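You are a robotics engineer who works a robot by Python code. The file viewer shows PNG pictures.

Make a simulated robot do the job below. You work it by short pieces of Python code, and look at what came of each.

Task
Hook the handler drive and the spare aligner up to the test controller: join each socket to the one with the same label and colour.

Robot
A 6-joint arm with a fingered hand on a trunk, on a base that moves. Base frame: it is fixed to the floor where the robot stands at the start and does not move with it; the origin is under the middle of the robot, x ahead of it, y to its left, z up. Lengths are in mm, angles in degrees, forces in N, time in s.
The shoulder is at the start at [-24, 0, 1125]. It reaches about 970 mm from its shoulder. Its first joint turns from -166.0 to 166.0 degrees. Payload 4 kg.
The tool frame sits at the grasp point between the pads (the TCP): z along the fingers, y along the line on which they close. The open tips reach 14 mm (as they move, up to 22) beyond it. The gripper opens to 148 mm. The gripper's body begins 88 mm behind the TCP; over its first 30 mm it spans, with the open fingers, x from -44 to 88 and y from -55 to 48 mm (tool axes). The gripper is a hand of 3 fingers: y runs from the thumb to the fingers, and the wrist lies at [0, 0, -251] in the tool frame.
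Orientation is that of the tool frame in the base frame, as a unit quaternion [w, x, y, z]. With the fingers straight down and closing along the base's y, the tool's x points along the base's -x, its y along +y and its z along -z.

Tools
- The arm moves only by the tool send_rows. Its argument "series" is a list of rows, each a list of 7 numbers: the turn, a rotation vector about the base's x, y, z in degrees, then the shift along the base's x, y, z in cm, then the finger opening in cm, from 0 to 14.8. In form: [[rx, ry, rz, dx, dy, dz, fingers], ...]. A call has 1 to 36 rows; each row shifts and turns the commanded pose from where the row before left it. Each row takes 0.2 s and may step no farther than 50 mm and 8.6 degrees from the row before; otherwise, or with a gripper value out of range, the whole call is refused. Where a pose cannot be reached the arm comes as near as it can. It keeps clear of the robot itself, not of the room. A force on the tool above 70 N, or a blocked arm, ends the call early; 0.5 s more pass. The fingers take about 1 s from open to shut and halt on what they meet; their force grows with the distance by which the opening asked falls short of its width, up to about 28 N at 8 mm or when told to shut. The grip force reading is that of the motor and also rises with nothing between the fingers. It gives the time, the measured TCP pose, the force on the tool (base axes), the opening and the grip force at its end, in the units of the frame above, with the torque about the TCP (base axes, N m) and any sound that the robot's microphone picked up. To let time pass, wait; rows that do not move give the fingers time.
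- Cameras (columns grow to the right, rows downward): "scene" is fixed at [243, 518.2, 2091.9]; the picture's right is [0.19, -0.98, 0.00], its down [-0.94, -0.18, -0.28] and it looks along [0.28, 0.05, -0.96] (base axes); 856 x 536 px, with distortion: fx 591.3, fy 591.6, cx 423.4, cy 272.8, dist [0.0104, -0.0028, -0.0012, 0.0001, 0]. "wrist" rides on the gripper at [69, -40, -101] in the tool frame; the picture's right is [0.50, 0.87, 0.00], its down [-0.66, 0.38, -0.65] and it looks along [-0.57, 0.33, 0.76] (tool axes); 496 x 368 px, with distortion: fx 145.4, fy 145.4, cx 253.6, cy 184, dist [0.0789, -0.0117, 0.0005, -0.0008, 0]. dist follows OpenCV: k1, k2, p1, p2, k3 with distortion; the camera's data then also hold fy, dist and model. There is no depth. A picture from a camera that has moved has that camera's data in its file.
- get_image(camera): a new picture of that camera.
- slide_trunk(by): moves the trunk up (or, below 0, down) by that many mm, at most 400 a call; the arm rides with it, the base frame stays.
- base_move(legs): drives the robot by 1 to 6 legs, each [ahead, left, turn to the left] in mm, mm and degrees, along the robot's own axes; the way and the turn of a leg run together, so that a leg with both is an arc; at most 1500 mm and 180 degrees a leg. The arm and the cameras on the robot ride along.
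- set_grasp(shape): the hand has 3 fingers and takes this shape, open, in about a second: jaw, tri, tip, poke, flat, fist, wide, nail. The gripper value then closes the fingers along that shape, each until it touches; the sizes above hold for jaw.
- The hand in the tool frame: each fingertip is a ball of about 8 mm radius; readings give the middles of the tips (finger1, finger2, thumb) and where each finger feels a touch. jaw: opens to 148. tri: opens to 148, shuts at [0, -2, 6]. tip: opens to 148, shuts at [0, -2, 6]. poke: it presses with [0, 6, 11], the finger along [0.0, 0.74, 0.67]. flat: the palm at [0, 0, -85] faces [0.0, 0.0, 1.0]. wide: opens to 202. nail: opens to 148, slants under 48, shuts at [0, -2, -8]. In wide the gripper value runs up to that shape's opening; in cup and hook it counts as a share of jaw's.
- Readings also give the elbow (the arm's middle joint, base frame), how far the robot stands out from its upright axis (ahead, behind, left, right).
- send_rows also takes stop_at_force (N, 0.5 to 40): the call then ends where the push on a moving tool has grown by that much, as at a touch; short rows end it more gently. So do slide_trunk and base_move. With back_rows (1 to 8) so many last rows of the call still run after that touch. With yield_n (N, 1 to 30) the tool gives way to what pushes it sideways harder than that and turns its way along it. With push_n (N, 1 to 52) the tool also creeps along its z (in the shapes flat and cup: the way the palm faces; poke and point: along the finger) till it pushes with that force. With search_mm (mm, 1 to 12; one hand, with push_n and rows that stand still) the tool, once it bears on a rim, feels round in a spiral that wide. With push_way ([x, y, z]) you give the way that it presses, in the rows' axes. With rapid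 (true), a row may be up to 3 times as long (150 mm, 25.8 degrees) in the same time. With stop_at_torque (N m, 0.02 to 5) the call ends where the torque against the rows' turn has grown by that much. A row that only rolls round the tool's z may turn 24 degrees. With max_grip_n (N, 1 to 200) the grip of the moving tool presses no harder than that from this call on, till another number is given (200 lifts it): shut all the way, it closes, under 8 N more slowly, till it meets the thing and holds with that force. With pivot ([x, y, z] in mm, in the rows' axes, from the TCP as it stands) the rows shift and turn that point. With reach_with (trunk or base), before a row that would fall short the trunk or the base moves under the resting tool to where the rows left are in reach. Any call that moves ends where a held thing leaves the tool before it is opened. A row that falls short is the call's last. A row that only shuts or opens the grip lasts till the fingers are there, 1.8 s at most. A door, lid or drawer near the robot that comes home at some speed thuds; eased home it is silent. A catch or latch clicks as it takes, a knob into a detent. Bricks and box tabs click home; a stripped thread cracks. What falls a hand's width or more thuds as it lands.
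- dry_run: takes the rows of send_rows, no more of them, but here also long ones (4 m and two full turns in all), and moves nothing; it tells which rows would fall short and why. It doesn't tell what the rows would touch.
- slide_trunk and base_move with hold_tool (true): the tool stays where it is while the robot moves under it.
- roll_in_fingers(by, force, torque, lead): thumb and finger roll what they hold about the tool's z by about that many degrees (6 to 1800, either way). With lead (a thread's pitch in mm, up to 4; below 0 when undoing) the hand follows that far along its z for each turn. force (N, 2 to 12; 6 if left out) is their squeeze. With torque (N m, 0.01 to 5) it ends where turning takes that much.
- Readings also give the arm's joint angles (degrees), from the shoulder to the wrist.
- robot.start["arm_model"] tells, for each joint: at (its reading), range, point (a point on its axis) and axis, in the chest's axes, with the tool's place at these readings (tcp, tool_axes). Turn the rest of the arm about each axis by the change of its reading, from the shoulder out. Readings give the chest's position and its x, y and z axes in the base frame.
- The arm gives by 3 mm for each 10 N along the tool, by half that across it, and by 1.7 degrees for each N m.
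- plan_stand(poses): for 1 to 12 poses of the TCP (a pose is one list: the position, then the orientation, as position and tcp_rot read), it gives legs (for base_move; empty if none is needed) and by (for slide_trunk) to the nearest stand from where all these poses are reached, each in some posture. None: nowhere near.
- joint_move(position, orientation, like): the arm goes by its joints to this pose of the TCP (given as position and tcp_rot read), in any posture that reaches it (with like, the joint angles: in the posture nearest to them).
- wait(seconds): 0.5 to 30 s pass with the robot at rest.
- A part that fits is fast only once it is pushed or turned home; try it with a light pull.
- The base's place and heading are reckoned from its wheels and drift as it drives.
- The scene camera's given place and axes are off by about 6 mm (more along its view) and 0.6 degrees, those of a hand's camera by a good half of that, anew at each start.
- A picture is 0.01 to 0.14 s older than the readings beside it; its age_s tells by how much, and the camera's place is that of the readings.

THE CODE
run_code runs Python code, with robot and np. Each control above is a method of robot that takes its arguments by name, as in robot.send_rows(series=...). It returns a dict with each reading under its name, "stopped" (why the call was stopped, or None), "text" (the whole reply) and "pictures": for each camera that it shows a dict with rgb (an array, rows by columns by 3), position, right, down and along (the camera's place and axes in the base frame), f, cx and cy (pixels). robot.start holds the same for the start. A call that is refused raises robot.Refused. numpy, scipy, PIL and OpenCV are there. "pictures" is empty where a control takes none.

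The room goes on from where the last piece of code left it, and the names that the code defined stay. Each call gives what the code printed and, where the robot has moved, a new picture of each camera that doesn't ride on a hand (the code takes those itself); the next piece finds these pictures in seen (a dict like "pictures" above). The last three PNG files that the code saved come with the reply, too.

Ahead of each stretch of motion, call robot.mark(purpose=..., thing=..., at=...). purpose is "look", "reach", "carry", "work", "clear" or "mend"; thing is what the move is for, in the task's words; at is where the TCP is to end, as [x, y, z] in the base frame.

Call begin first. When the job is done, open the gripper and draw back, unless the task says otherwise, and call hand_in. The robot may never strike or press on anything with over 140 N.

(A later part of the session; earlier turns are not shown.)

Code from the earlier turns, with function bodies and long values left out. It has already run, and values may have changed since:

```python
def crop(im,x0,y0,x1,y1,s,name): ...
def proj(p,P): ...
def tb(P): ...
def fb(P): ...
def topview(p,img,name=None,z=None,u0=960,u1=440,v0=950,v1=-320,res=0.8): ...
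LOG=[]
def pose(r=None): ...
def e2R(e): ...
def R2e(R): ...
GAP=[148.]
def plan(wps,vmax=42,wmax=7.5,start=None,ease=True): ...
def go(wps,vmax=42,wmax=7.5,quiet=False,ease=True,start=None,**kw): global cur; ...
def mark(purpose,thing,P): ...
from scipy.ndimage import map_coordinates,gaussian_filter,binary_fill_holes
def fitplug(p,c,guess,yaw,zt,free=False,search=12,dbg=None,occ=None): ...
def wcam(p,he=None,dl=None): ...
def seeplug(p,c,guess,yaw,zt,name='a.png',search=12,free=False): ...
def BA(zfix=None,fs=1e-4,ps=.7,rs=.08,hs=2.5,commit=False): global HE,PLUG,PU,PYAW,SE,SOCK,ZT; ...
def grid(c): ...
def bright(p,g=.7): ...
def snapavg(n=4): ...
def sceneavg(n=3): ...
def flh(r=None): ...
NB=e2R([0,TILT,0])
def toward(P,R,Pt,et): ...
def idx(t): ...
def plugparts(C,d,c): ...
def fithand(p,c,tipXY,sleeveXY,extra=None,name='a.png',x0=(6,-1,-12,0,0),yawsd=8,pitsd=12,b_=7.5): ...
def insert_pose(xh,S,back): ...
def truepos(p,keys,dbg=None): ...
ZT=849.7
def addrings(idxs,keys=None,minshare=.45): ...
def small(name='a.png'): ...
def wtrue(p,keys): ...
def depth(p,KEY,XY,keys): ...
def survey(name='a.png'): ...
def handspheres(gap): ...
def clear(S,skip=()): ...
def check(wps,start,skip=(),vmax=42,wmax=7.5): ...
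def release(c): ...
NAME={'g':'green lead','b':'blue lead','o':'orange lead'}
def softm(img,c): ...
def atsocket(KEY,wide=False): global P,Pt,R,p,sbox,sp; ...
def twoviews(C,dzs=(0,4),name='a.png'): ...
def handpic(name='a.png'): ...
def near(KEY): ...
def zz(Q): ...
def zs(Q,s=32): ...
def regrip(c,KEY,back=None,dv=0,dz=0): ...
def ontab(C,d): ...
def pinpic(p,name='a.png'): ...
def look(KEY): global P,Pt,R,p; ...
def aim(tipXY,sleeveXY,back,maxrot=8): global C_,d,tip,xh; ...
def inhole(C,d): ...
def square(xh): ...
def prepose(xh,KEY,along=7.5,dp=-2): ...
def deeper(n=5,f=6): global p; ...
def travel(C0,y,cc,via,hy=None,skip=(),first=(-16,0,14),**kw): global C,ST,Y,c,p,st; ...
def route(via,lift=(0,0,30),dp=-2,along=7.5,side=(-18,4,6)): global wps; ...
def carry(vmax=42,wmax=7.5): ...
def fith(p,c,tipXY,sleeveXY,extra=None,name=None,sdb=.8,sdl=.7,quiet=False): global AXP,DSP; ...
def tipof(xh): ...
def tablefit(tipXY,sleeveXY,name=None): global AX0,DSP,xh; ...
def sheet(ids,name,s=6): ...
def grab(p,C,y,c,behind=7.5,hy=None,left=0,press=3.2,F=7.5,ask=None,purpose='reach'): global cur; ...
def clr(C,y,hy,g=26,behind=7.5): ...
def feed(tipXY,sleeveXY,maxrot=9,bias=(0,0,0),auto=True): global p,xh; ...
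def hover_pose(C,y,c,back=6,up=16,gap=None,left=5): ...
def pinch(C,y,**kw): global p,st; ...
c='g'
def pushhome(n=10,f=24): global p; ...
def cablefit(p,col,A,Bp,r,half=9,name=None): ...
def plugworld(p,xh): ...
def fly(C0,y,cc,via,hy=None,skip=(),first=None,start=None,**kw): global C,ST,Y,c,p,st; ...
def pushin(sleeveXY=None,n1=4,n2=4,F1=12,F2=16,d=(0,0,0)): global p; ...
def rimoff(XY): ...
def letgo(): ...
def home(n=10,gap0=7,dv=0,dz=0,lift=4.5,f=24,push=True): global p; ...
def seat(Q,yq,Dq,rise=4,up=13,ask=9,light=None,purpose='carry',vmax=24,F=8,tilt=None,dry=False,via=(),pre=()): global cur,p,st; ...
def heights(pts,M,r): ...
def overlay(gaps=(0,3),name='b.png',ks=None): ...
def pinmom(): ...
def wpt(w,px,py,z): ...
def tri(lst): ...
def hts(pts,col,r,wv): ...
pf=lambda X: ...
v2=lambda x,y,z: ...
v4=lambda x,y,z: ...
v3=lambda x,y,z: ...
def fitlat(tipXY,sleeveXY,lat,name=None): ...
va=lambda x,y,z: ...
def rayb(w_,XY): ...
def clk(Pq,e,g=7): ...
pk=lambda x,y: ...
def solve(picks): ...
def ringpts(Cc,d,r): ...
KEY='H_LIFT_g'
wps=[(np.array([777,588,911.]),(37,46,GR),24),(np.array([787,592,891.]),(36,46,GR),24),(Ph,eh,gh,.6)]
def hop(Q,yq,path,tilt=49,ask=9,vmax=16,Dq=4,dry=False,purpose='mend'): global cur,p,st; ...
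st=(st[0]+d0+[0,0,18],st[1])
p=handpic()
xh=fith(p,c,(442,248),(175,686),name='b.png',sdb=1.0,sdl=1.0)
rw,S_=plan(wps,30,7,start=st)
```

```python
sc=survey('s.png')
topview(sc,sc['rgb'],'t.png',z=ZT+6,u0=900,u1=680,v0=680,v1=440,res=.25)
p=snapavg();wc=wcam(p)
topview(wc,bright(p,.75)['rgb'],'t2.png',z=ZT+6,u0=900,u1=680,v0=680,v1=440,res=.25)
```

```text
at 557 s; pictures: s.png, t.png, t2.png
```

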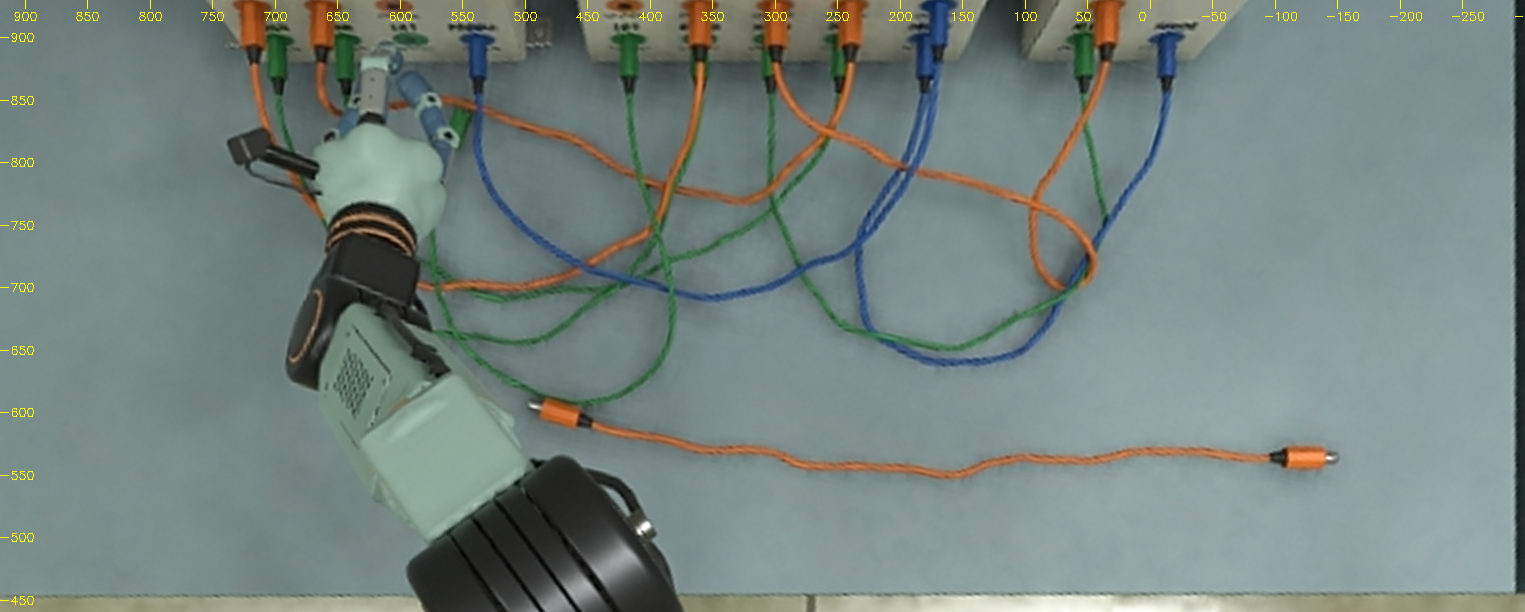

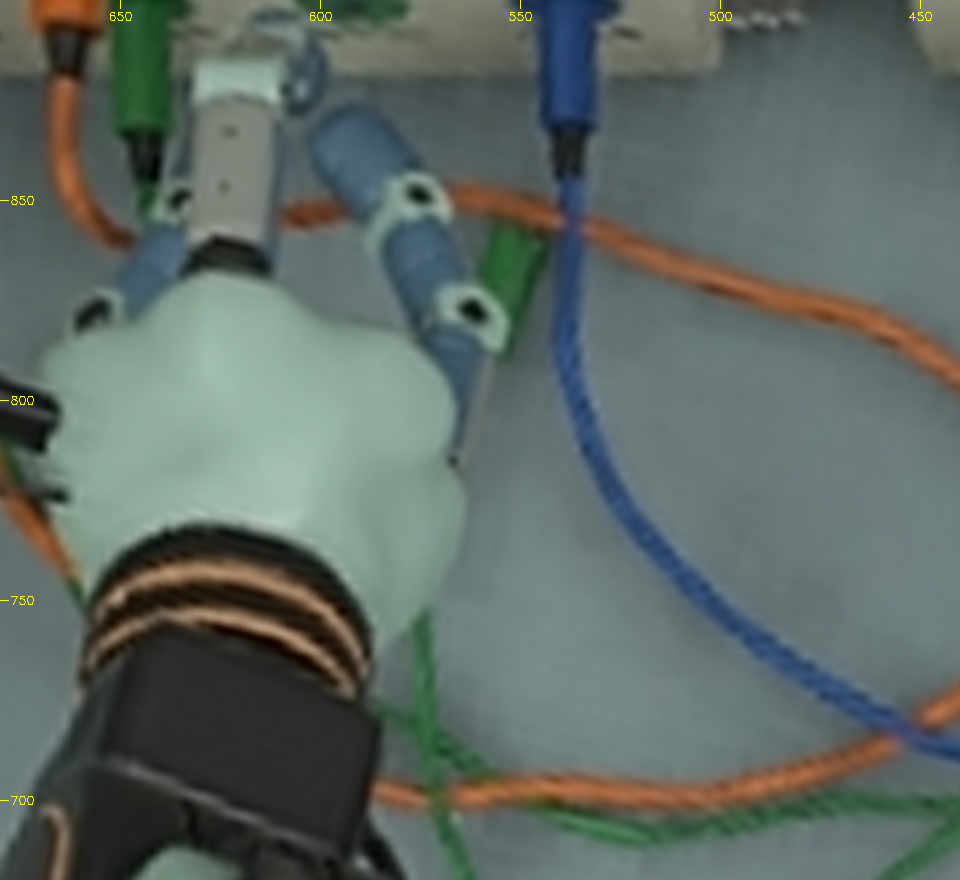

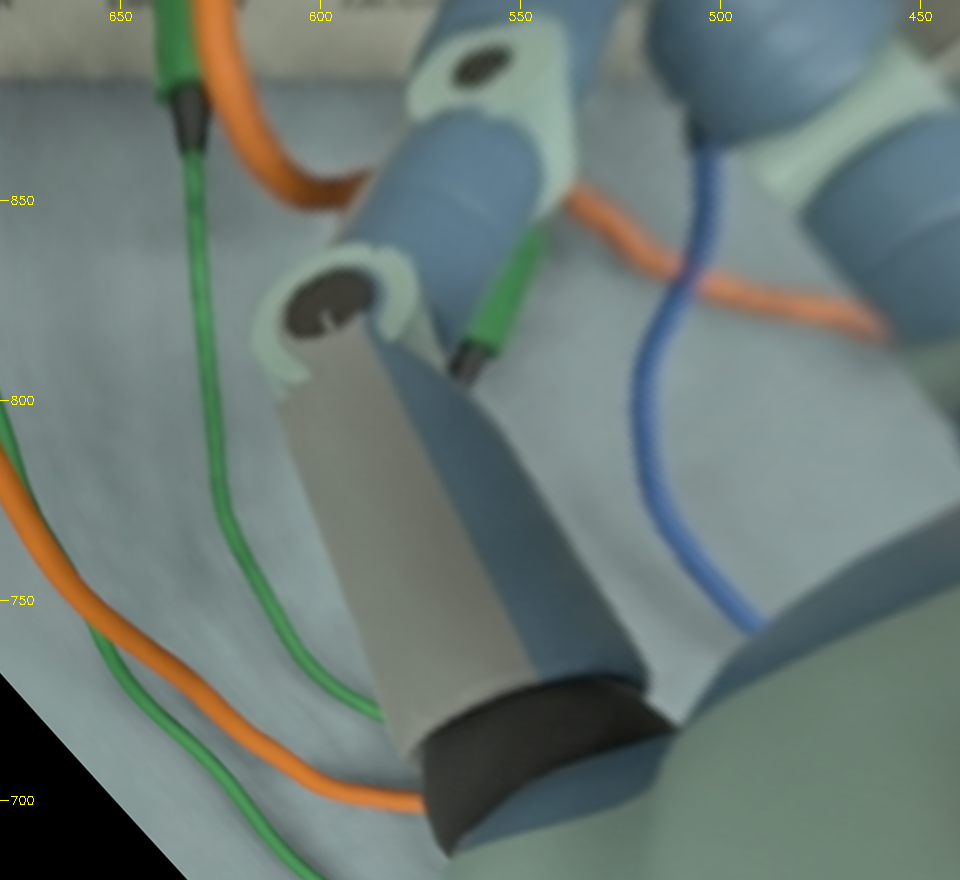

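```python
import linecache
ks=sorted([k for k in linecache.cache if k.startswith('code')],key=lambda k:int(k[4:]))
print(len(ks),ks[:3],ks[-3:])
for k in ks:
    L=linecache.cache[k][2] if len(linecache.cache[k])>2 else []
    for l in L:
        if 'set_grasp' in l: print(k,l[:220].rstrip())
```

```text
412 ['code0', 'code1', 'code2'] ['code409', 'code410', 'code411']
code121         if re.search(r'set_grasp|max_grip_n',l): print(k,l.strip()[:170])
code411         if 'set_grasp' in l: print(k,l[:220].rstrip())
at 557 s; pictures: none, as the robot has not moved
```

```python
print(len(LOG),set(q['state'].get('shape') for q in LOG))
last=None
for i,q_ in enumerate(LOG):
    r_=q_['state'];P_,R_=pose(r_)
    key=(r_['time'],)
    if key==last: continue
    last=key
    if r_['finger_gap']>17.5 or P_[2]<ZT+24: continue
    tp=[NB@np.array(t) for t in r_['fingertips']];tc=r_.get('touch') or []
    if not tc: continue
    if np.linalg.norm(tb(r_['contact_force']))>2.2: continue
    print(i,r_['time'],P_.round(0).astype(int).tolist(),r_['finger_gap'],r_['grasp_force'],'f1',tp[0].round(1).tolist(),'h2,th',tp[1][2].round(1),tp[2][2].round(1),'w',(tp[2][1]-tp[1][1]).round(1),[None if t is None else float((NB@np.array(t))[2].round(1)) for t in tc])
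```

```text
304 {'jaw'}
10 17.9 [761, -209, 894] 15.0 13.6 f1 [0.2, -0.7, 1.2] h2,th -6.5 -6.7 w 21.5 [-4.7, -11.6, -8.4]
17 30.4 [815, 57, 915] 13.8 5.5 f1 [2.7, -0.6, 3.6] h2,th -5.1 -8.3 w 22.3 [None, -8.3, -9.4]
18 31.7 [842, 64, 911] 11.7 2.5 f1 [9.0, 0.6, 5.0] h2,th -7.4 -8.3 w 22.6 [None, -9.6, -10.1]
29 53.8 [845, 63, 910] 16.2 3.6 f1 [8.4, -0.0, 5.4] h2,th -8.4 -8.6 w 25.0 [None, -9.1, -10.7]
34 62.3 [844, 64, 906] 14.3 7.1 f1 [3.3, 0.2, 3.7] h2,th -7.5 -8.5 w 24.6 [-4.1, -8.7, -8.6]
35 63.0 [849, 66, 912] 14.3 7.4 f1 [3.3, 0.2, 3.7] h2,th -8.5 -8.5 w 24.2 [-4.3, -8.4, -8.2]
36 63.5 [853, 67, 911] 14.4 7.5 f1 [4.4, -0.1, 3.5] h2,th -8.5 -8.5 w 24.2 [-3.8, -8.6, -9.2]
41 68.7 [841, 64, 903] 10.0 6.7 f1 [13.9, 0.2, 9.8] h2,th -7.6 -8.5 w 20.0 [2.8, -6.2, -5.8]
45 81.2 [842, 3, 909] 14.3 3.2 f1 [7.2, 0.5, 5.4] h2,th -8.7 -9.1 w 23.7 [None, -9.5, -10.2]
50 90.4 [837, 2, 909] 13.1 6.7 f1 [7.0, 0.5, 5.1] h2,th -8.2 -7.7 w 24.2 [-1.9, -9.0, -7.2]
51 91.3 [844, 0, 907] 13.1 6.2 f1 [6.9, -0.6, 3.8] h2,th -8.2 -7.7 w 24.2 [-2.0, -7.9, -7.2]
52 92.6 [843, 2, 908] 12.6 7.5 f1 [6.9, -0.6, 3.8] h2,th -8.2 -7.7 w 24.2 [-2.6, -8.1, -9.2]
53 93.5 [846, 4, 911] 12.7 6.5 f1 [7.4, 1.3, 4.5] h2,th -8.2 -7.7 w 23.3 [-2.7, -8.6, -8.3]
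57 99.9 [839, 0, 901] 11.5 5.5 f1 [16.0, -0.7, 10.7] h2,th -7.6 -9.9 w 19.7 [None, -6.0, -5.8]
64 114.6 [845, 63, 975] 16.3 3.7 f1 [9.3, 0.1, 6.2] h2,th -8.6 -10.4 w 29.7 [None, -9.6, -8.9]
65 116.1 [855, 63, 974] 15.8 2.8 f1 [9.3, 0.1, 6.2] h2,th -9.1 -8.2 w 22.9 [None, -9.1, -9.0]
66 117.6 [855, 65, 975] 15.3 3.0 f1 [9.3, 0.1, 6.2] h2,th -9.1 -8.2 w 22.9 [None, -8.2, -8.6]
84 151.3 [847, 191, 916] 11.8 3.3 f1 [6.7, 0.4, 2.8] h2,th -7.1 -9.4 w 25.2 [None, -7.4, -9.5]
93 168.9 [843, 191, 917] 14.6 3.7 f1 [8.5, 0.1, 5.6] h2,th -8.9 -8.4 w 24.0 [None, -8.3, -9.0]
94 170.2 [850, 188, 911] 15.2 3.8 f1 [8.5, 0.1, 5.6] h2,th -7.3 -8.4 w 25.5 [None, -8.8, -8.7]
105 193.2 [846, 310, 915] 15.3 3.9 f1 [6.8, 0.0, 6.0] h2,th -6.8 -8.4 w 25.2 [None, -9.2, -9.5]
111 199.7 [846, 311, 918] 15.8 3.4 f1 [9.2, 0.2, 5.9] h2,th -7.2 -8.9 w 25.3 [None, -8.5, -9.0]
126 230.4 [848, 640, 910] 15.7 6.0 f1 [9.6, -0.9, 6.0] h2,th -6.2 -8.5 w 25.3 [-1.0, -7.8, -9.3]
127 232.1 [848, 637, 908] 15.9 8.3 f1 [10.5, -0.2, 6.5] h2,th -8.0 -8.5 w 23.7 [-0.9, -7.9, -8.3]
133 248.5 [846, 255, 911] 14.9 5.3 f1 [7.7, 0.3, 5.9] h2,th -6.6 -9.0 w 24.0 [-0.9, -6.8, -8.2]
134 249.7 [849, 254, 909] 15.0 5.6 f1 [7.7, 0.3, 5.9] h2,th -7.0 -9.0 w 25.1 [-1.7, -6.7, -8.6]
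167 319.5 [632, 751, 877] 14.2 5.8 f1 [7.1, 0.8, 3.4] h2,th -6.1 -10.4 w 24.9 [-3.0, -6.9, -8.2]
169 325.1 [845, 694, 914] 15.7 5.5 f1 [8.0, 0.2, 5.0] h2,th -5.6 -9.2 w 24.1 [-1.3, -5.9, -7.6]
170 326.9 [850, 690, 907] 15.7 5.4 f1 [8.4, -0.5, 6.6] h2,th -5.6 -9.2 w 24.1 [-1.4, -7.0, -7.0]
177 346.5 [841, 363, 915] 13.7 5.5 f1 [8.7, -0.1, 3.5] h2,th -8.4 -9.1 w 25.5 [-3.5, -6.8, -9.0]
204 410.2 [839, 190, 976] 16.6 6.1 f1 [8.3, 0.8, 5.5] h2,th -8.0 -9.4 w 22.9 [-0.4, -7.7, -9.7]
213 427.1 [837, 536, 914] 11.3 5.9 f1 [7.2, -0.2, 4.9] h2,th -7.1 -8.4 w 25.3 [-2.6, -7.3, -8.0]
214 428.2 [845, 534, 905] 11.7 6.4 f1 [7.2, -0.2, 4.9] h2,th -7.1 -8.4 w 25.3 [-2.1, -6.2, -8.4]
216 429.2 [847, 533, 908] 12.6 6.2 f1 [7.2, -0.2, 4.9] h2,th -5.9 -8.4 w 23.7 [-2.7, -7.4, -8.1]
248 478.2 [746, 584, 882] 12.0 5.5 f1 [8.1, -0.9, 5.1] h2,th -6.5 -9.9 w 23.0 [-2.2, -7.2, -9.1]
249 481.1 [839, 588, 915] 9.5 1.5 f1 [7.1, -0.6, 3.7] h2,th -8.0 -9.9 w 25.6 [-4.2, -7.9, -8.9]
251 482.0 [839, 588, 915] 9.4 2.3 f1 [7.1, 0.2, 3.6] h2,th -8.0 -9.9 w 25.6 [-3.1, -8.1, -10.1]
252 483.1 [847, 585, 908] 8.2 0.6 f1 [9.5, 0.6, 4.5] h2,th -9.0 -10.5 w 26.0 [None, -8.3, -10.1]
257 484.8 [850, 585, 909] 9.2 0.4 f1 [9.1, -0.5, 3.5] h2,th -9.0 -9.4 w 24.9 [None, -8.3, -9.3]
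259 485.7 [853, 585, 909] 9.2 1.1 f1 [9.1, -0.5, 3.5] h2,th -9.0 -9.4 w 24.9 [None, -9.3, -9.1]
270 503.2 [567, 77, 884] 11.9 5.7 f1 [8.5, -0.6, 4.1] h2,th -5.5 -8.6 w 22.6 [-1.8, -6.2, -8.4]
271 509.3 [843, 419, 914] 11.2 5.4 f1 [7.0, -0.6, 3.1] h2,th -5.5 -9.1 w 23.1 [-2.3, -6.4, -8.6]
301 553.0 [679, 603, 884] 12.9 8.3 f1 [8.3, 0.5, 5.1] h2,th -6.1 -9.5 w 24.2 [-0.9, -7.0, -8.5]
at 557 s; pictures: none, as the robot has not moved
```

```python
sheet([126,133,167,169],'a.png');sheet([177,270,271,301],'b.png');sheet([247,248,249,300],'w.png')
for i in range(224,304):
    r_=LOG[i]['state']
    if i>224 and r_['time']==LOG[i-1]['state']['time']: continue
    P_,R_=pose(r_);print(i,r_['time'],P_.round(0).astype(int).tolist(),R2e(R_).round(0).astype(int).tolist(),r_['finger_gap'],r_['grasp_force'],'T' if r_.get('touch') else '')
```

```text
224 440.2 [846, 538, 901] [0, 62, 0] 6.1 12.6 T
226 444.9 [488, 574, 888] [90, 51, 4] 24.4 0.0 
227 446.7 [495, 582, 867] [91, 51, 5] 18.8 8.8 T
228 449.9 [668, 581, 868] [49, 49, 5] 17.2 0.0 T
229 450.9 [669, 581, 868] [49, 49, 5] 16.2 7.7 T
230 452.7 [710, 580, 963] [26, 53, 2] 9.7 7.4 
232 454.2 [719, 583, 913] [45, 47, 5] 30.0 0.1 
233 455.5 [675, 543, 869] [28, 46, 4] 16.7 0.1 T
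234 456.6 [675, 543, 868] [28, 46, 4] 0.2 0.3 
235 460.1 [680, 544, 864] [28, 46, 4] 9.9 10.0 T
237 462.2 [733, 580, 893] [53, 32, 4] 23.3 0.2 
238 464.2 [733, 586, 868] [48, 32, 5] 18.3 5.6 T
239 464.7 [733, 586, 868] [48, 32, 5] 18.1 5.0 T
240 465.5 [732, 585, 868] [48, 32, 5] 17.2 5.2 T
241 467.7 [733, 587, 870] [48, 32, 5] 13.6 7.6 T
243 471.1 [732, 588, 868] [52, 39, 5] 19.0 8.0 T
244 472.8 [736, 587, 868] [48, 46, 5] 16.5 0.1 T
245 475.1 [744, 579, 868] [45, 48, 5] 15.0 0.0 T
246 477.2 [747, 583, 868] [45, 48, 5] 14.2 8.5 T
248 478.2 [746, 584, 882] [45, 48, 5] 12.0 5.5 T
249 481.1 [839, 588, 915] [-4, 61, 0] 9.5 1.5 T
251 482.0 [839, 588, 915] [-4, 60, 13] 9.4 2.3 T
252 483.1 [847, 585, 908] [-4, 60, 13] 8.2 0.6 T
254 484.2 [852, 585, 910] [-4, 60, 13] 9.2 0.0 T
257 484.8 [850, 585, 909] [-4, 60, 13] 9.2 0.4 T
259 485.7 [853, 585, 909] [-4, 60, 13] 9.2 1.1 T
260 486.8 [857, 585, 909] [-4, 60, 13] 7.4 9.0 T
262 487.7 [861, 585, 908] [-4, 60, 13] 6.8 10.9 T
264 489.1 [857, 584, 886] [-4, 60, 13] 6.8 5.0 T
265 490.8 [822, 584, 891] [-4, 60, 13] 28.2 0.1 
266 495.2 [519, 158, 887] [-112, 44, 4] 25.5 0.1 
267 497.1 [516, 154, 867] [-114, 44, 5] 17.6 8.2 T
268 499.7 [568, 80, 870] [-108, 49, 4] 15.5 0.0 T
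269 501.9 [567, 77, 868] [-108, 49, 4] 14.6 7.6 T
270 503.2 [567, 77, 884] [-108, 49, 4] 11.9 5.7 T
271 509.3 [843, 419, 914] [-2, 60, 0] 11.2 5.4 T
272 510.7 [850, 420, 912] [-2, 60, 0] 8.9 0.8 T
274 511.8 [856, 419, 909] [-2, 60, 0] 7.3 2.8 T
276 515.6 [836, 418, 903] [0, 61, 0] 1.3 12.2 T
277 517.8 [838, 419, 901] [0, 60, 0] 1.7 4.1 T
278 518.8 [839, 417, 909] [0, 60, 0] 1.8 5.0 T
280 519.5 [840, 419, 909] [0, 60, 0] 2.0 4.9 T
281 520.4 [844, 418, 912] [1, 60, 0] 2.1 4.7 T
283 524.3 [805, 591, 884] [46, 47, 5] 25.9 0.0 
284 525.1 [808, 593, 909] [46, 47, 5] 26.3 0.1 
285 526.1 [777, 568, 914] [46, 47, 5] 27.0 0.0 
286 527.5 [805, 595, 884] [36, 46, 5] 25.0 0.0 
287 529.3 [815, 598, 868] [38, 46, 4] 16.8 7.1 T
288 530.5 [811, 596, 887] [39, 46, 5] 8.9 8.1 
289 531.3 [809, 596, 885] [39, 46, 5] 24.5 0.0 
290 532.9 [810, 597, 866] [37, 51, 4] 17.4 8.2 T
291 536.2 [745, 593, 867] [48, 45, 6] 16.7 0.0 T
292 540.3 [741, 595, 869] [72, 45, 5] 15.6 0.1 T
294 544.4 [666, 559, 868] [70, 49, 4] 16.5 0.0 T
295 546.4 [667, 558, 868] [70, 49, 4] 19.5 0.1 T
296 547.9 [667, 559, 868] [70, 49, 4] 16.7 5.8 T
300 550.4 [680, 599, 868] [70, 49, 4] 14.8 0.0 T
301 553.0 [679, 603, 884] [70, 49, 4] 12.9 8.3 T
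302 556.2 [823, 587, 971] [1, 59, 1] 8.2 0.1
at 557 s; pictures: a.png, b.png, w.png
```

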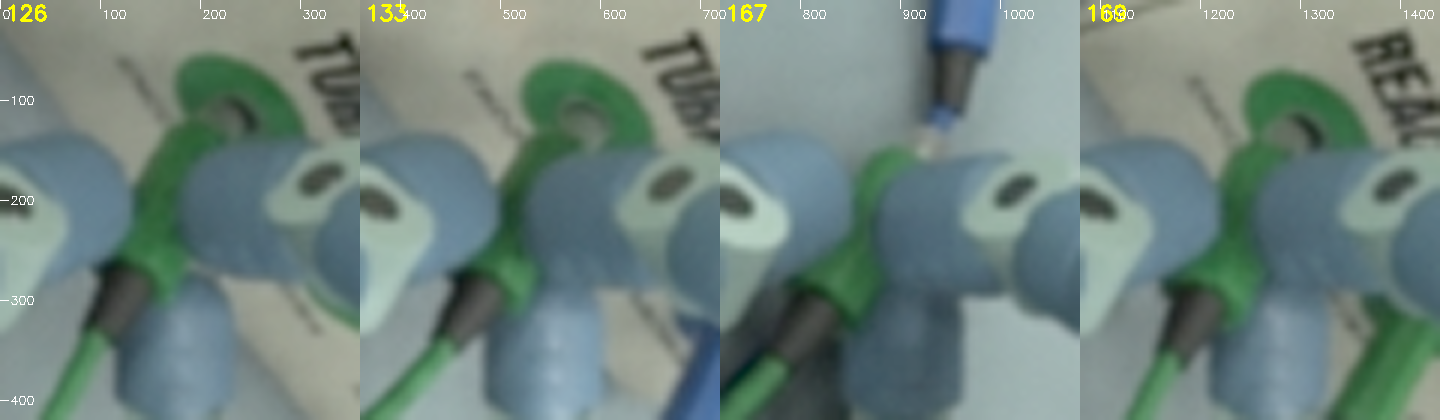

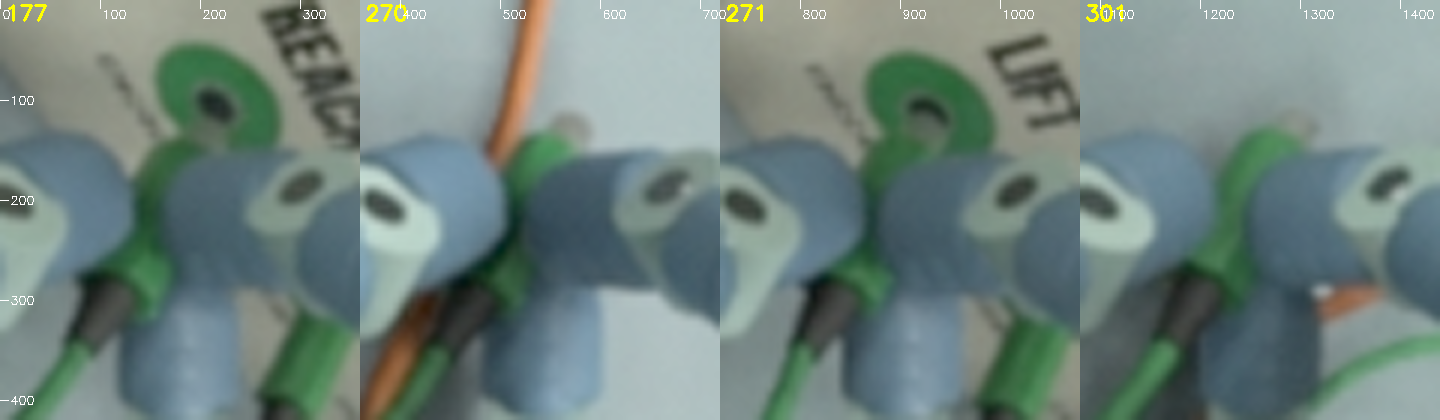

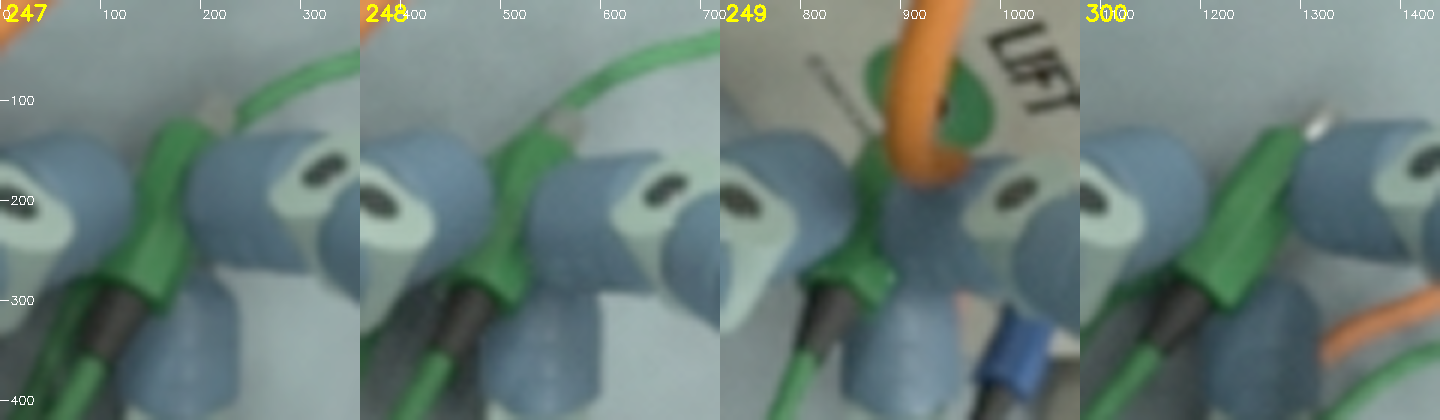

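```python
def c3d(cams,col,A,Bp,half=9,step=6,zs=np.arange(0,110,.5)):
    """for planes across the segment A-B find the point (lateral, height) that lies on the cable in all views"""
    A=np.array(A,float);Bp=np.array(Bp,float);L=np.linalg.norm(Bp-A);d=(Bp-A)/L;n=np.array([-d[1],d[0]])
    Ms=[gaussian_filter(softm(q['rgb'],col).astype(float),1.2) for q in cams];out=[]
    t=np.arange(-half,half+.01,.25);T,Z=np.meshgrid(t,zs)
    for s in np.arange(0,L+.1,step):
        Q=np.c_[A+s*d+T.ravel()[:,None]*n,ZT+Z.ravel()];m=1
        for q,M in zip(cams,Ms):
            uv=proj(q,fb(Q));m=m*map_coordinates(M,[uv[:,1],uv[:,0]],order=1)
        if m.max()<.05: continue
        w=np.clip(m-.75*m.max(),0,None);out.append(np.r_[(w@Q)/w.sum()-[0,0,ZT],m.max()])
    return np.array(out).round(1)
zs=np.arange(-6,40,.5)
print('REACH o');print(c3d([sc,wc],'o',(703,575),(712,600),zs=zs))
w3=wcam(LOG[300]);w2=wcam(LOG[299])
print('REACH o (old views)');print(c3d([w3,wc],'o',(712,598),(735,630),zs=zs))
print('REACH g');print(c3d([w2,wc],'g',(680,600),(720,633),zs=zs,half=6))
print('TURN g');print(c3d([w3,wc],'g',(722,587),(760,622),zs=zs,half=7))
print(tb(wc['position']),tb(w3['position']))
topview(wc,bright(p,.75)['rgb'],'t.png',z=ZT+3,u0=800,u1=620,v0=700,v1=500,res=.2)
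```

```text
REACH o
[[699.7 576.2   7.6   0.4]
 [701.1 582.1   9.    0.6]
 [702.1 588.1   6.2   0.4]
 [702.8 594.2  -3.    0.1]]
REACH o (old views)
[[707.  601.6  21.9   0.9]
 [710.2 606.7  27.2   0.9]
 [714.6 610.9  25.    0.6]]
REACH g
[[679.6 600.5   6.9   0.9]
 [684.3 604.3  16.9   0.8]
 [688.9 608.1  21.2   0.8]
 [693.2 612.3  22.1   0.8]
 [697.6 616.4  19.2   0.8]
 [702.3 620.1  21.4   0.8]
 [707.  623.9  24.8   0.8]
 [711.5 627.8  25.8   0.8]
 [716.  631.8  27.    0.8]]
TURN g
[[722.4 586.5   3.1   0.7]
 [725.4 592.1   4.6   0.8]
 [728.8 597.3   6.1   0.7]
 [732.8 601.9   7.    0.7]
 [737.1 606.    9.4   0.7]
 [742.1 609.5  10.9   0.7]
 [747.9 612.    7.8   0.7]
 [753.9 614.4   3.8   0.7]
 [759.7 616.9   0.7   0.6]]
[ 753.1  650.6 1063.2] [606.5 569.5 973.6]
at 557 s; pictures: t.png
```

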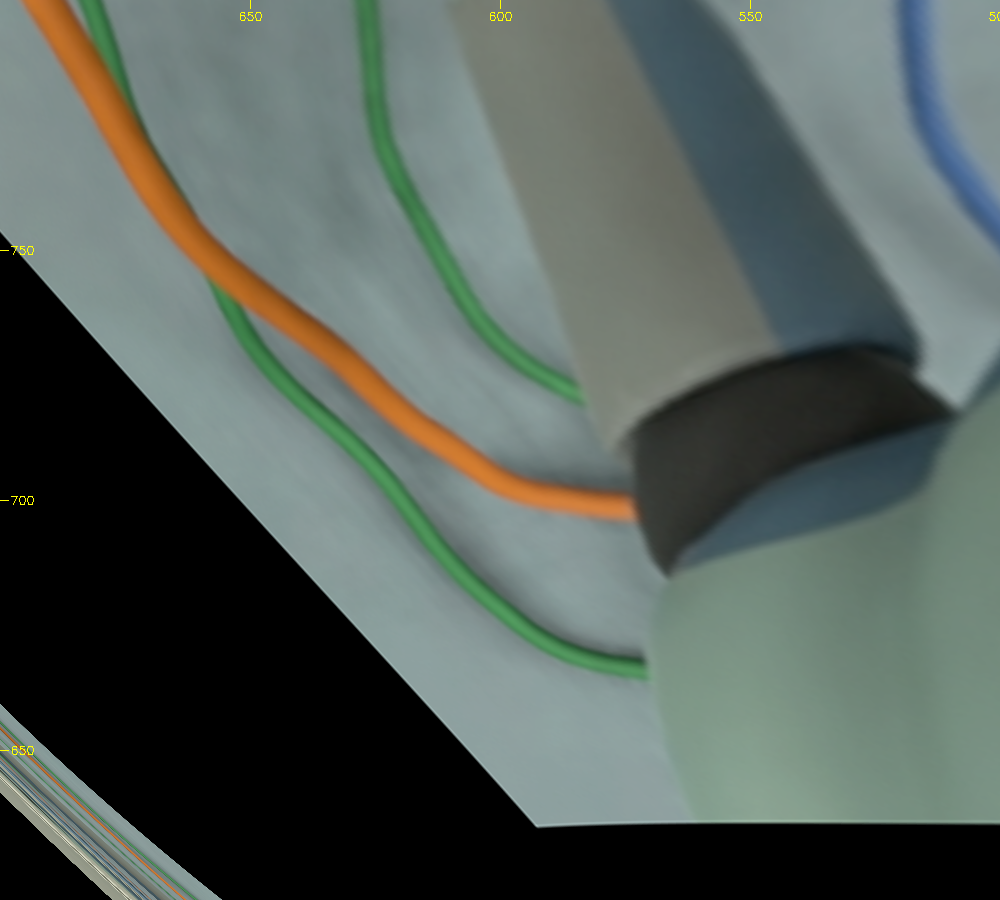

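```python
for i in (228,229,244,245,246,268,269,294,296,300):
    r=LOG[i]['state'];P_,R_=pose(r)
    print(i,R2e(R_).round(1),'Fz',tb(r['contact_force'])[2].round(1),r['finger_gap'],r['grasp_force'],[((P_+R_@np.array(t))[2]-ZT).round(1) for t in r['fingertips']],[None if t is None else ((P_+R_@np.array(t))[2]-ZT).round(1) for t in r['touch']])
print(fitplug(sc,'g',(828,554),-20,ZT))
print('TURN o');print(c3d([sc,wc],'o',(830,545),(825,470),zs=np.arange(0,70,.5),half=16))
print('blue');print(c3d([sc,wc],'b',(835,533),(745,510),zs=np.arange(0,70,.5),half=16,step=10))
for k in (352,353,354,355,356,357,358,359,360): pass
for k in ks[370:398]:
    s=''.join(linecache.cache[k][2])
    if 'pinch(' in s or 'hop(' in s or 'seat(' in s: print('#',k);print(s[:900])
```

```text
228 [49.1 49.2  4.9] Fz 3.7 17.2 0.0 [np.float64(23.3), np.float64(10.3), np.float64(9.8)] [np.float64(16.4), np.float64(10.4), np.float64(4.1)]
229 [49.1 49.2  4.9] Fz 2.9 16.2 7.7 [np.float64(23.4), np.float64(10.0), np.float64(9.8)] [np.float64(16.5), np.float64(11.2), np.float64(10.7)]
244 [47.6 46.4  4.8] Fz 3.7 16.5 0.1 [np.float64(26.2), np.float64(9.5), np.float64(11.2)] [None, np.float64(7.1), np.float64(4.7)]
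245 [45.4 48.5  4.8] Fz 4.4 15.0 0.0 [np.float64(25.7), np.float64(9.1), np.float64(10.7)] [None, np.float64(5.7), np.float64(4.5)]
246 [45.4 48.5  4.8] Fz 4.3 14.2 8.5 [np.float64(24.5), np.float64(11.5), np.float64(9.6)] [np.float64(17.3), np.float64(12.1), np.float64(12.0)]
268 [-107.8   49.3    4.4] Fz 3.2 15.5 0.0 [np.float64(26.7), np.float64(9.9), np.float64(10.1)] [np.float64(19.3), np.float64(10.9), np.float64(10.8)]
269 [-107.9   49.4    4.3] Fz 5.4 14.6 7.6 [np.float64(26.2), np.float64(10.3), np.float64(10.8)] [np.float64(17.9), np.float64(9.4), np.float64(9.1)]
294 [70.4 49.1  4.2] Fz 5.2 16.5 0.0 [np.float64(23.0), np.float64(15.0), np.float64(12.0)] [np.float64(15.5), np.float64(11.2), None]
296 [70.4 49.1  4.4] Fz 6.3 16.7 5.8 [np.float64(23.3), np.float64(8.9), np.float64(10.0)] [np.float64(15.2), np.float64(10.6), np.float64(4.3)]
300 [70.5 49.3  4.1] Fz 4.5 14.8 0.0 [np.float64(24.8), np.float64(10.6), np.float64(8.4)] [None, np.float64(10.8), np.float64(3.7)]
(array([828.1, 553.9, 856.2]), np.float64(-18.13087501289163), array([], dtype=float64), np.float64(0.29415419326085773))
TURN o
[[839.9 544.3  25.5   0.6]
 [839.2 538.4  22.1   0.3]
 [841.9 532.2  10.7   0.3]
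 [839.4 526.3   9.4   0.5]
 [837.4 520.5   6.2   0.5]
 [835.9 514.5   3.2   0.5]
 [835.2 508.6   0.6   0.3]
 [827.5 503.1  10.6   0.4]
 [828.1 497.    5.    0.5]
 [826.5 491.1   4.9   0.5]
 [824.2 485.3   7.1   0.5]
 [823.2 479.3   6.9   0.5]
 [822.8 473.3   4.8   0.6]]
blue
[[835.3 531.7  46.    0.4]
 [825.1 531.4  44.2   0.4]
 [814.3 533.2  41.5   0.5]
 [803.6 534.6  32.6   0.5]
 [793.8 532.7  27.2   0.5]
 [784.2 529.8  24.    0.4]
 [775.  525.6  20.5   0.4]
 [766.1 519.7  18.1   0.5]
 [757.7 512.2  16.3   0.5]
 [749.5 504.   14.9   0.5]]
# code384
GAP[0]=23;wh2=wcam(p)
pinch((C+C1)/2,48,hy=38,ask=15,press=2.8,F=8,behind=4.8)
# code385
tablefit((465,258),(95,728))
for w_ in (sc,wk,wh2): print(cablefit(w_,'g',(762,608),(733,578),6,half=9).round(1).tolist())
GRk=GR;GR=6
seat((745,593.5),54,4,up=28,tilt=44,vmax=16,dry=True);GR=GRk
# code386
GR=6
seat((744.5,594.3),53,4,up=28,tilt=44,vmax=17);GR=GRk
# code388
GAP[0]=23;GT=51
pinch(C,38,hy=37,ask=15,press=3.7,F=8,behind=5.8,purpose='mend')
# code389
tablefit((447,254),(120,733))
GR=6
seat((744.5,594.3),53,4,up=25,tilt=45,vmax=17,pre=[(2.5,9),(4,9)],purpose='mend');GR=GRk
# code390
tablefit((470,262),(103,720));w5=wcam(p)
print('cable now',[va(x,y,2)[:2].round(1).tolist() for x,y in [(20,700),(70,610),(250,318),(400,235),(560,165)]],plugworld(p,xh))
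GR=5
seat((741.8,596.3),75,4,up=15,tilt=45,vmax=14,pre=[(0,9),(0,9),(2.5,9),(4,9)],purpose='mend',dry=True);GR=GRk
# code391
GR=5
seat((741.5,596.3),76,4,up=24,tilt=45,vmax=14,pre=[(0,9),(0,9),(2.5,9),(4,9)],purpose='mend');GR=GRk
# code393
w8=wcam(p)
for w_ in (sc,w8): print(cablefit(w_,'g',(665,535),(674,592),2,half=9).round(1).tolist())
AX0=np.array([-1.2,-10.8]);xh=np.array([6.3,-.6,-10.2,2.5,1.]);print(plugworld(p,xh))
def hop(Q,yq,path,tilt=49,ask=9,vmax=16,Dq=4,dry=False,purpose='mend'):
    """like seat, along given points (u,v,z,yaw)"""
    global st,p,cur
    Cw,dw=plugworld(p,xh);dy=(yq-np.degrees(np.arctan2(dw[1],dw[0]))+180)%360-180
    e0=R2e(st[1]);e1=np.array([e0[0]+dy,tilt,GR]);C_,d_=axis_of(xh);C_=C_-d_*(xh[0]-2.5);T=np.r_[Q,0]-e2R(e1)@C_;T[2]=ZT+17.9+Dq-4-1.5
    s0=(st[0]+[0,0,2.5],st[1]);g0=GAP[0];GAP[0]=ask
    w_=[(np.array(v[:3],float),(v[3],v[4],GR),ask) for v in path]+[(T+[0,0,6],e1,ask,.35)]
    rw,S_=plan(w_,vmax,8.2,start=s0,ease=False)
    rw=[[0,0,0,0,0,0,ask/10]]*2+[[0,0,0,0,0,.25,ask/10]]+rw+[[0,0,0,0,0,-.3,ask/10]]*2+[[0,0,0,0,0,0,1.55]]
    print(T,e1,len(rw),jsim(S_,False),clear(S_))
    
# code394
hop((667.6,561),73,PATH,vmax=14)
at 557 s; pictures: none, as the robot has not moved
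```

```python
sc=sceneavg() if 'sceneavg' in globals() else sc
topview(sc,sc['rgb'],'t.png',z=ZT+5,u0=770,u1=630,v0=600,v1=440,res=.16)
print(cablefit(sc,'o',(704,500),(703,575),7,half=9).round(1).tolist())
print(cablefit(sc,'g',(692,505),(700,548),2,half=6).round(1).tolist())
for i in (228,291,292,294,299):
    print(i,pose(LOG[i]['state'])[0])
w4=wcam(LOG[292]);topview(w4,bright(LOG[292],.75)['rgb'],'t2.png',z=ZT+5,u0=770,u1=630,v0=600,v1=440,res=.16)
```

```text
[[701.5, 500.0, 5.9], [700.7, 505.0, 6.1], [700.5, 510.0, 6.0], [700.5, 515.0, 6.5], [700.9, 520.0, 6.5], [701.4, 525.0, 6.7], [702.0, 530.0, 6.8], [702.6, 535.0, 6.6], [702.9, 540.0, 6.5], [703.0, 545.0, 5.9], [702.7, 550.0, 6.4], [701.6, 555.0, 6.7], [701.0, 560.0, 6.6], [701.0, 565.0, 6.2], [700.5, 575.0, 5.9]]
[[694.3, 504.6, 4.2], [693.4, 509.8, 4.6], [692.4, 515.1, 5.1], [692.3, 520.2, 5.4], [692.6, 525.2, 5.3], [694.0, 530.1, 5.7], [696.0, 534.8, 5.1], [696.7, 539.7, 5.1], [697.7, 544.6, 2.7]]
228 [668.5 580.5 867.6]
291 [744.8 593.4 867. ]
292 [741.4 595.2 868.6]
294 [666.2 558.6 868. ]
299 [666.5 559.  867.8]
at 557 s; pictures: t.png, t2.png
```

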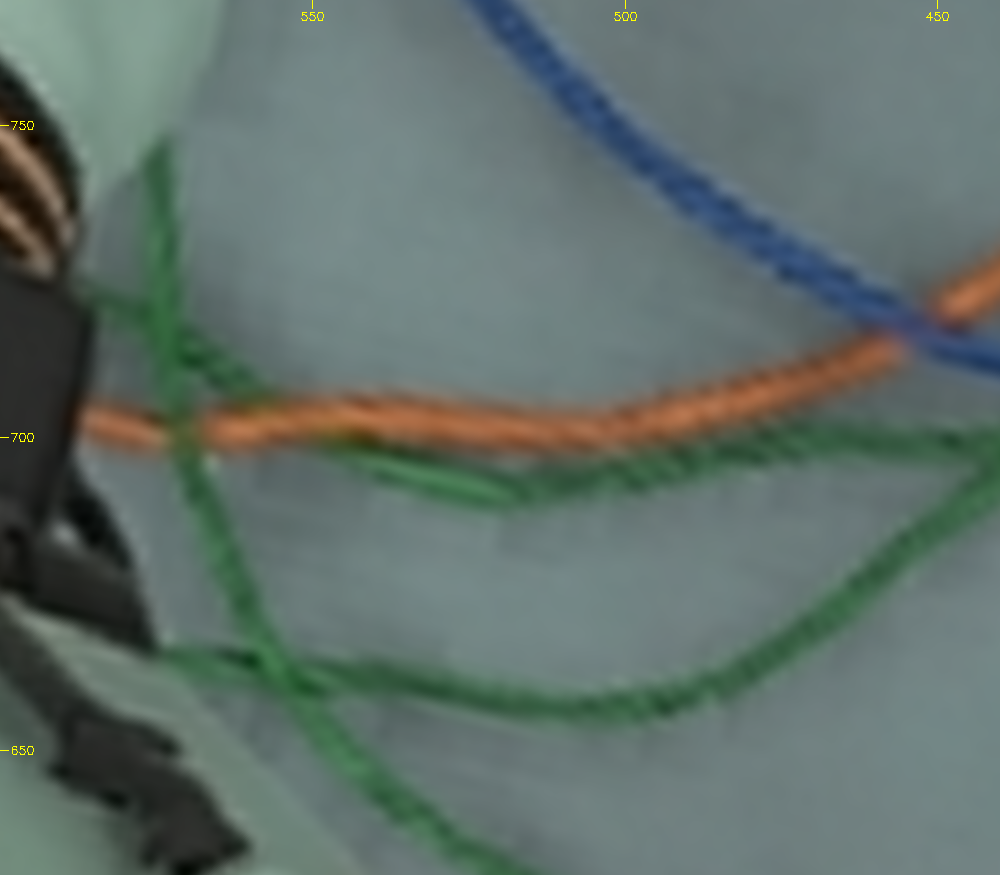

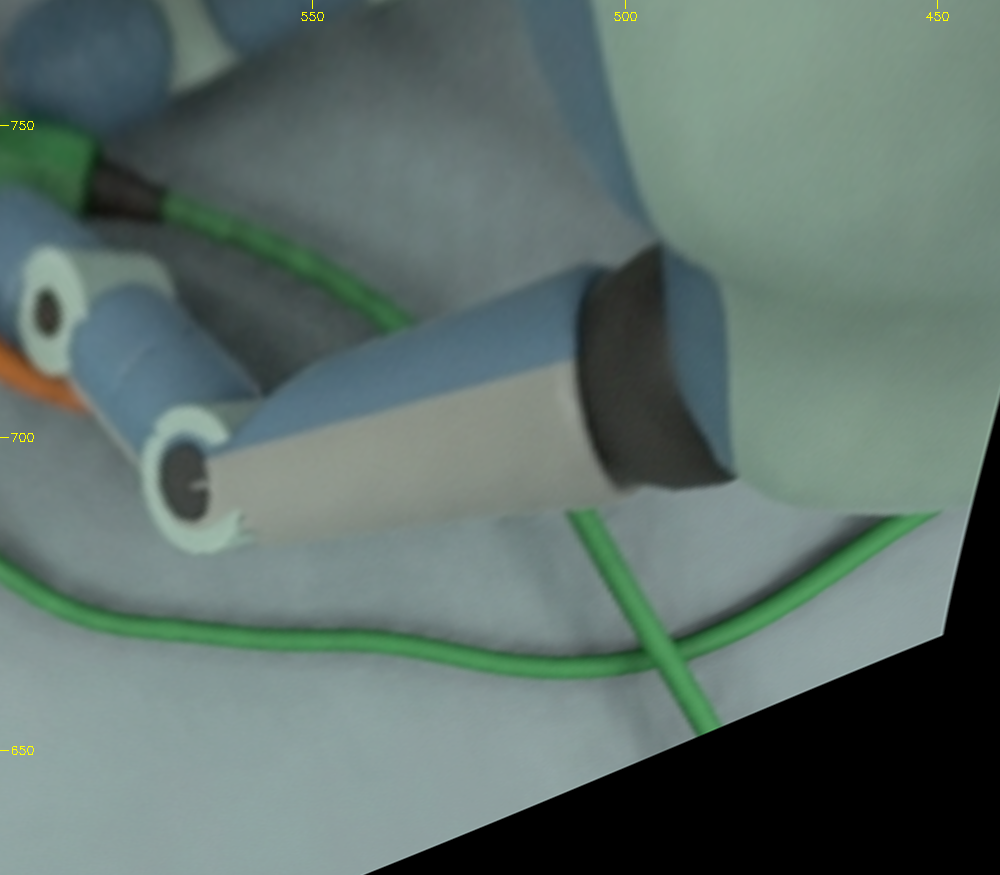

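```python
C0=np.array([828.1,553.9,856.2]);GT=49
P0,R0=pose();Ph,eh,gh=hover_pose(C0,-18,'g',back=6,up=13,left=2,gap=24)
wps=[(P0+[-22,-6,-8],(-3,57,1),16),(np.array([788,568,925.]),(-10,53,3),24),(np.array([797,563,891.]),(-16,49,4.5),24),(Ph,eh,gh,.7)]
print(Ph,eh);check(wps,(P0,R0),skip=(KEY,))
ORG=np.array([[853,636,113],[830,634,108],[812,622,100],[807,603,88],[812,583,74],[819,568,62],[830,555,45],[840,544,25],[839,526,9]])+[0,0,ZT]
BLU=np.array([[853,532,49],[835,531.7,46],[814,533,40],[794,532.7,27],[775,525.6,20.5],[757.7,512,16],[740,494,13]])+[0,0,ZT]
def dens(A): 
    s=np.r_[0,np.cumsum(np.linalg.norm(np.diff(A,axis=0),axis=1))];t=np.arange(0,s[-1],2);return np.c_[[np.interp(t,s,A[:,i]) for i in range(3)]].T
def cabclr(S_,cabs):
    for s in S_:
        c_,r_=handspheres(s[6]);W=s[:3]+c_@e2R(s[3:6]).T;o=[]
        for A in cabs:
            D=dens(A);d=np.linalg.norm(W[:,None]-D[None],axis=2)-r_[:,None]-3;i,j=np.unravel_index(d.argmin(),d.shape);o.append((round(d[i,j]),int(i),(D[j]-[0,0,ZT]).round().astype(int).tolist()))
        print(s.round().astype(int).tolist(),o)
rw,S_=plan(wps,start=(P0,R0));cabclr(S_,[ORG,BLU])
c_,r_=handspheres(24);print(np.c_[np.arange(len(r_)),c_@NB.T,r_].round(0))
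```

```text
[816.6 558.8 883. ] (-18, 49, 4.5)
5 rows; joint step,err,min q5,q 7.0 0.0 40.0 [-36.  47.  94.  83. -40.  20.] {'panel': 40, 'table': 12, 'plugs': 4}
[823, 587, 971, 1, 59, 1, 10] [(4, 13, [811, 619, 98]), (63, 7, [829, 532, 44])]
[804, 582, 965, -2, 57, 1, 15] [(8, 12, [807, 604, 89]), (60, 7, [814, 533, 40])]
[790, 572, 939, -8, 54, 2, 23] [(7, 12, [810, 592, 80]), (40, 6, [812, 533, 39])]
[791, 565, 906, -13, 51, 4, 24] [(3, 0, [819, 569, 63]), (14, 6, [796, 533, 28])]
[805, 561, 886, -17, 49, 4, 24] [(-4, 0, [828, 558, 49]), (-4, 7, [785, 529, 24])]
[817, 559, 883, -18, 49, 4, 24] [(-10, 0, [831, 554, 43]), (-5, 7, [792, 532, 26])]
[[   0.   16.   -0.   12.    9.]
 [   1.   18.   -0.   31.    9.]
 [   2.   10.   -0.   46.    9.]
 [   3.    2.   -0.   61.   11.]
 [   4.  -23.   -0.   70.   11.]
 [   5.  -47.   -0.   78.   14.]
 [   6.   -1.  -17.  -11.    9.]
 [   7.  -14.  -31.  -11.    9.]
 [   8.  -29.  -37.   -5.    9.]
 [   9.  -43.  -44.    1.   11.]
 [  10.  -61.  -36.   19.   11.]
 [  11.  -78.  -29.   38.   14.]
 [  12.   -1.   17.  -11.    9.]
 [  13.  -14.   31.  -11.    9.]
 [  14.  -29.   37.   -5.    9.]
 [  15.  -43.   44.    1.   11.]
 [  16.  -61.   36.   19.   11.]
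 [  17.  -78.   29.   38.   14.]
 [  18. -105.    0.   79.   44.]
 [  19. -128.    0.   96.   44.]
 [  20. -152.    0.  114.   44.]
 [  21. -200.    0.  151.   58.]
 [  22.  -64.   74.  104.   19.]
 [  23.  -86.   59.  110.   10.]]
at 557 s; pictures: none, as the robot has not moved
```

```python
mark('mend',NAME[c],Ph);go(wps,32,7,start=(P0,R0))
p=snapavg();C,Y=seeplug(p,c,C0,-18,ZT,name='b.png',search=3);crop(p['rgb'],100,0,400,300,3,'w.png')
```

```text
t 558.2 P [817.5 560.8 884.3] F [-1.8  0.5  0.3] T [0.02, 0.02, -0.05] gap 22.2 gf 0.1 stop None 
  tips [[17.1, 10.5, 6.0], [-17.9, 9.3, 6.3], [-0.4, -19.4, 5.9]] q [-36.3, 47.0, 0.0, 94.4, 82.9, -39.4, 20.3] {"joints allow a turn about the tool's z of": [150.0, -190.0]}
plug [826.6 554.6 856.2] -21.0 [] 0.051
at 558 s; pictures: scene, b.png, w.png
```

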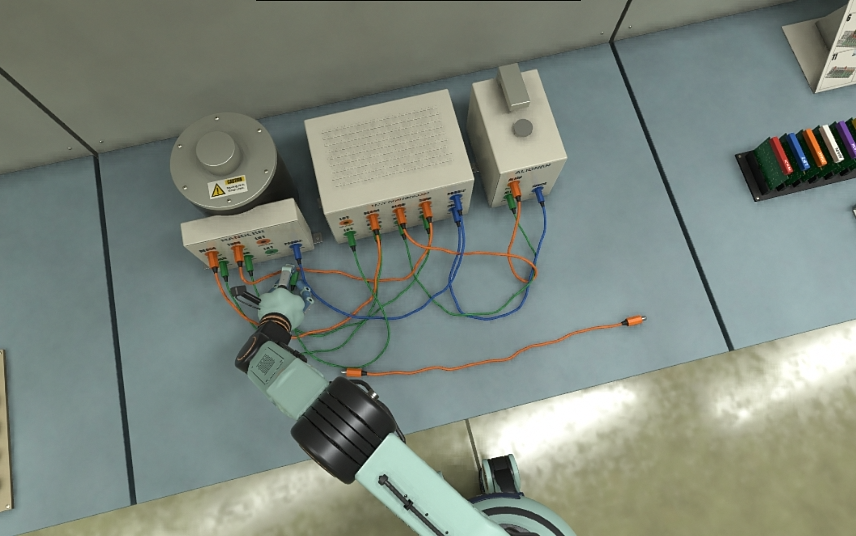

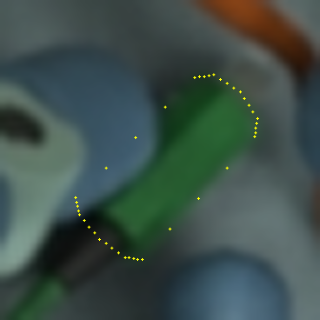

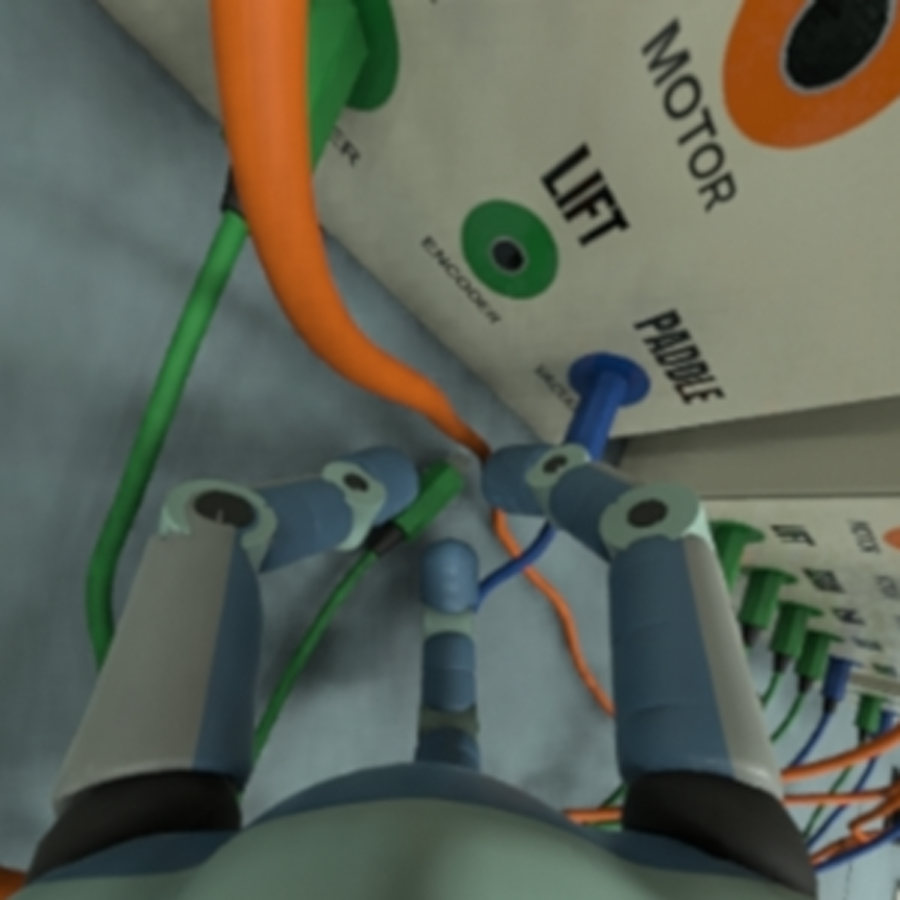

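```python
GAP[0]=23
pinch((C+C0)/2,-20,hy=-19,ask=15,press=3.4,F=8,behind=5.0,purpose='mend')
```

```text
t 559.8 P [822.8 555.2 866.7] F [0.4 1.1 7.3] T [0.06, -0.09, -0.03] gap 19.9 gf 7.8 stop None 
  tips [[11.0, 7.1, 4.4], [-10.1, 9.2, 4.2], [-0.3, -14.7, 3.6]] q [-35.6, 49.6, 0.0, 93.2, 80.2, -40.0, 23.4] {'touch': [None, [-8.4, 2.6, 4.6], [-3.3, -11.9, 7.3]], "joints allow a turn about the tool's z of": [150.0, -190.0]}
tips flh [array([11.4, -0.6,  7.8]), array([  0.9, -13. ,  -5.8]), array([-1.7, 12.6, -8.2])] touch [None, array([ 0.1, -6.5, -7.5]), array([  0.5,   8.7, -11.4])]
at 560 s; pictures: scene, a.png
```

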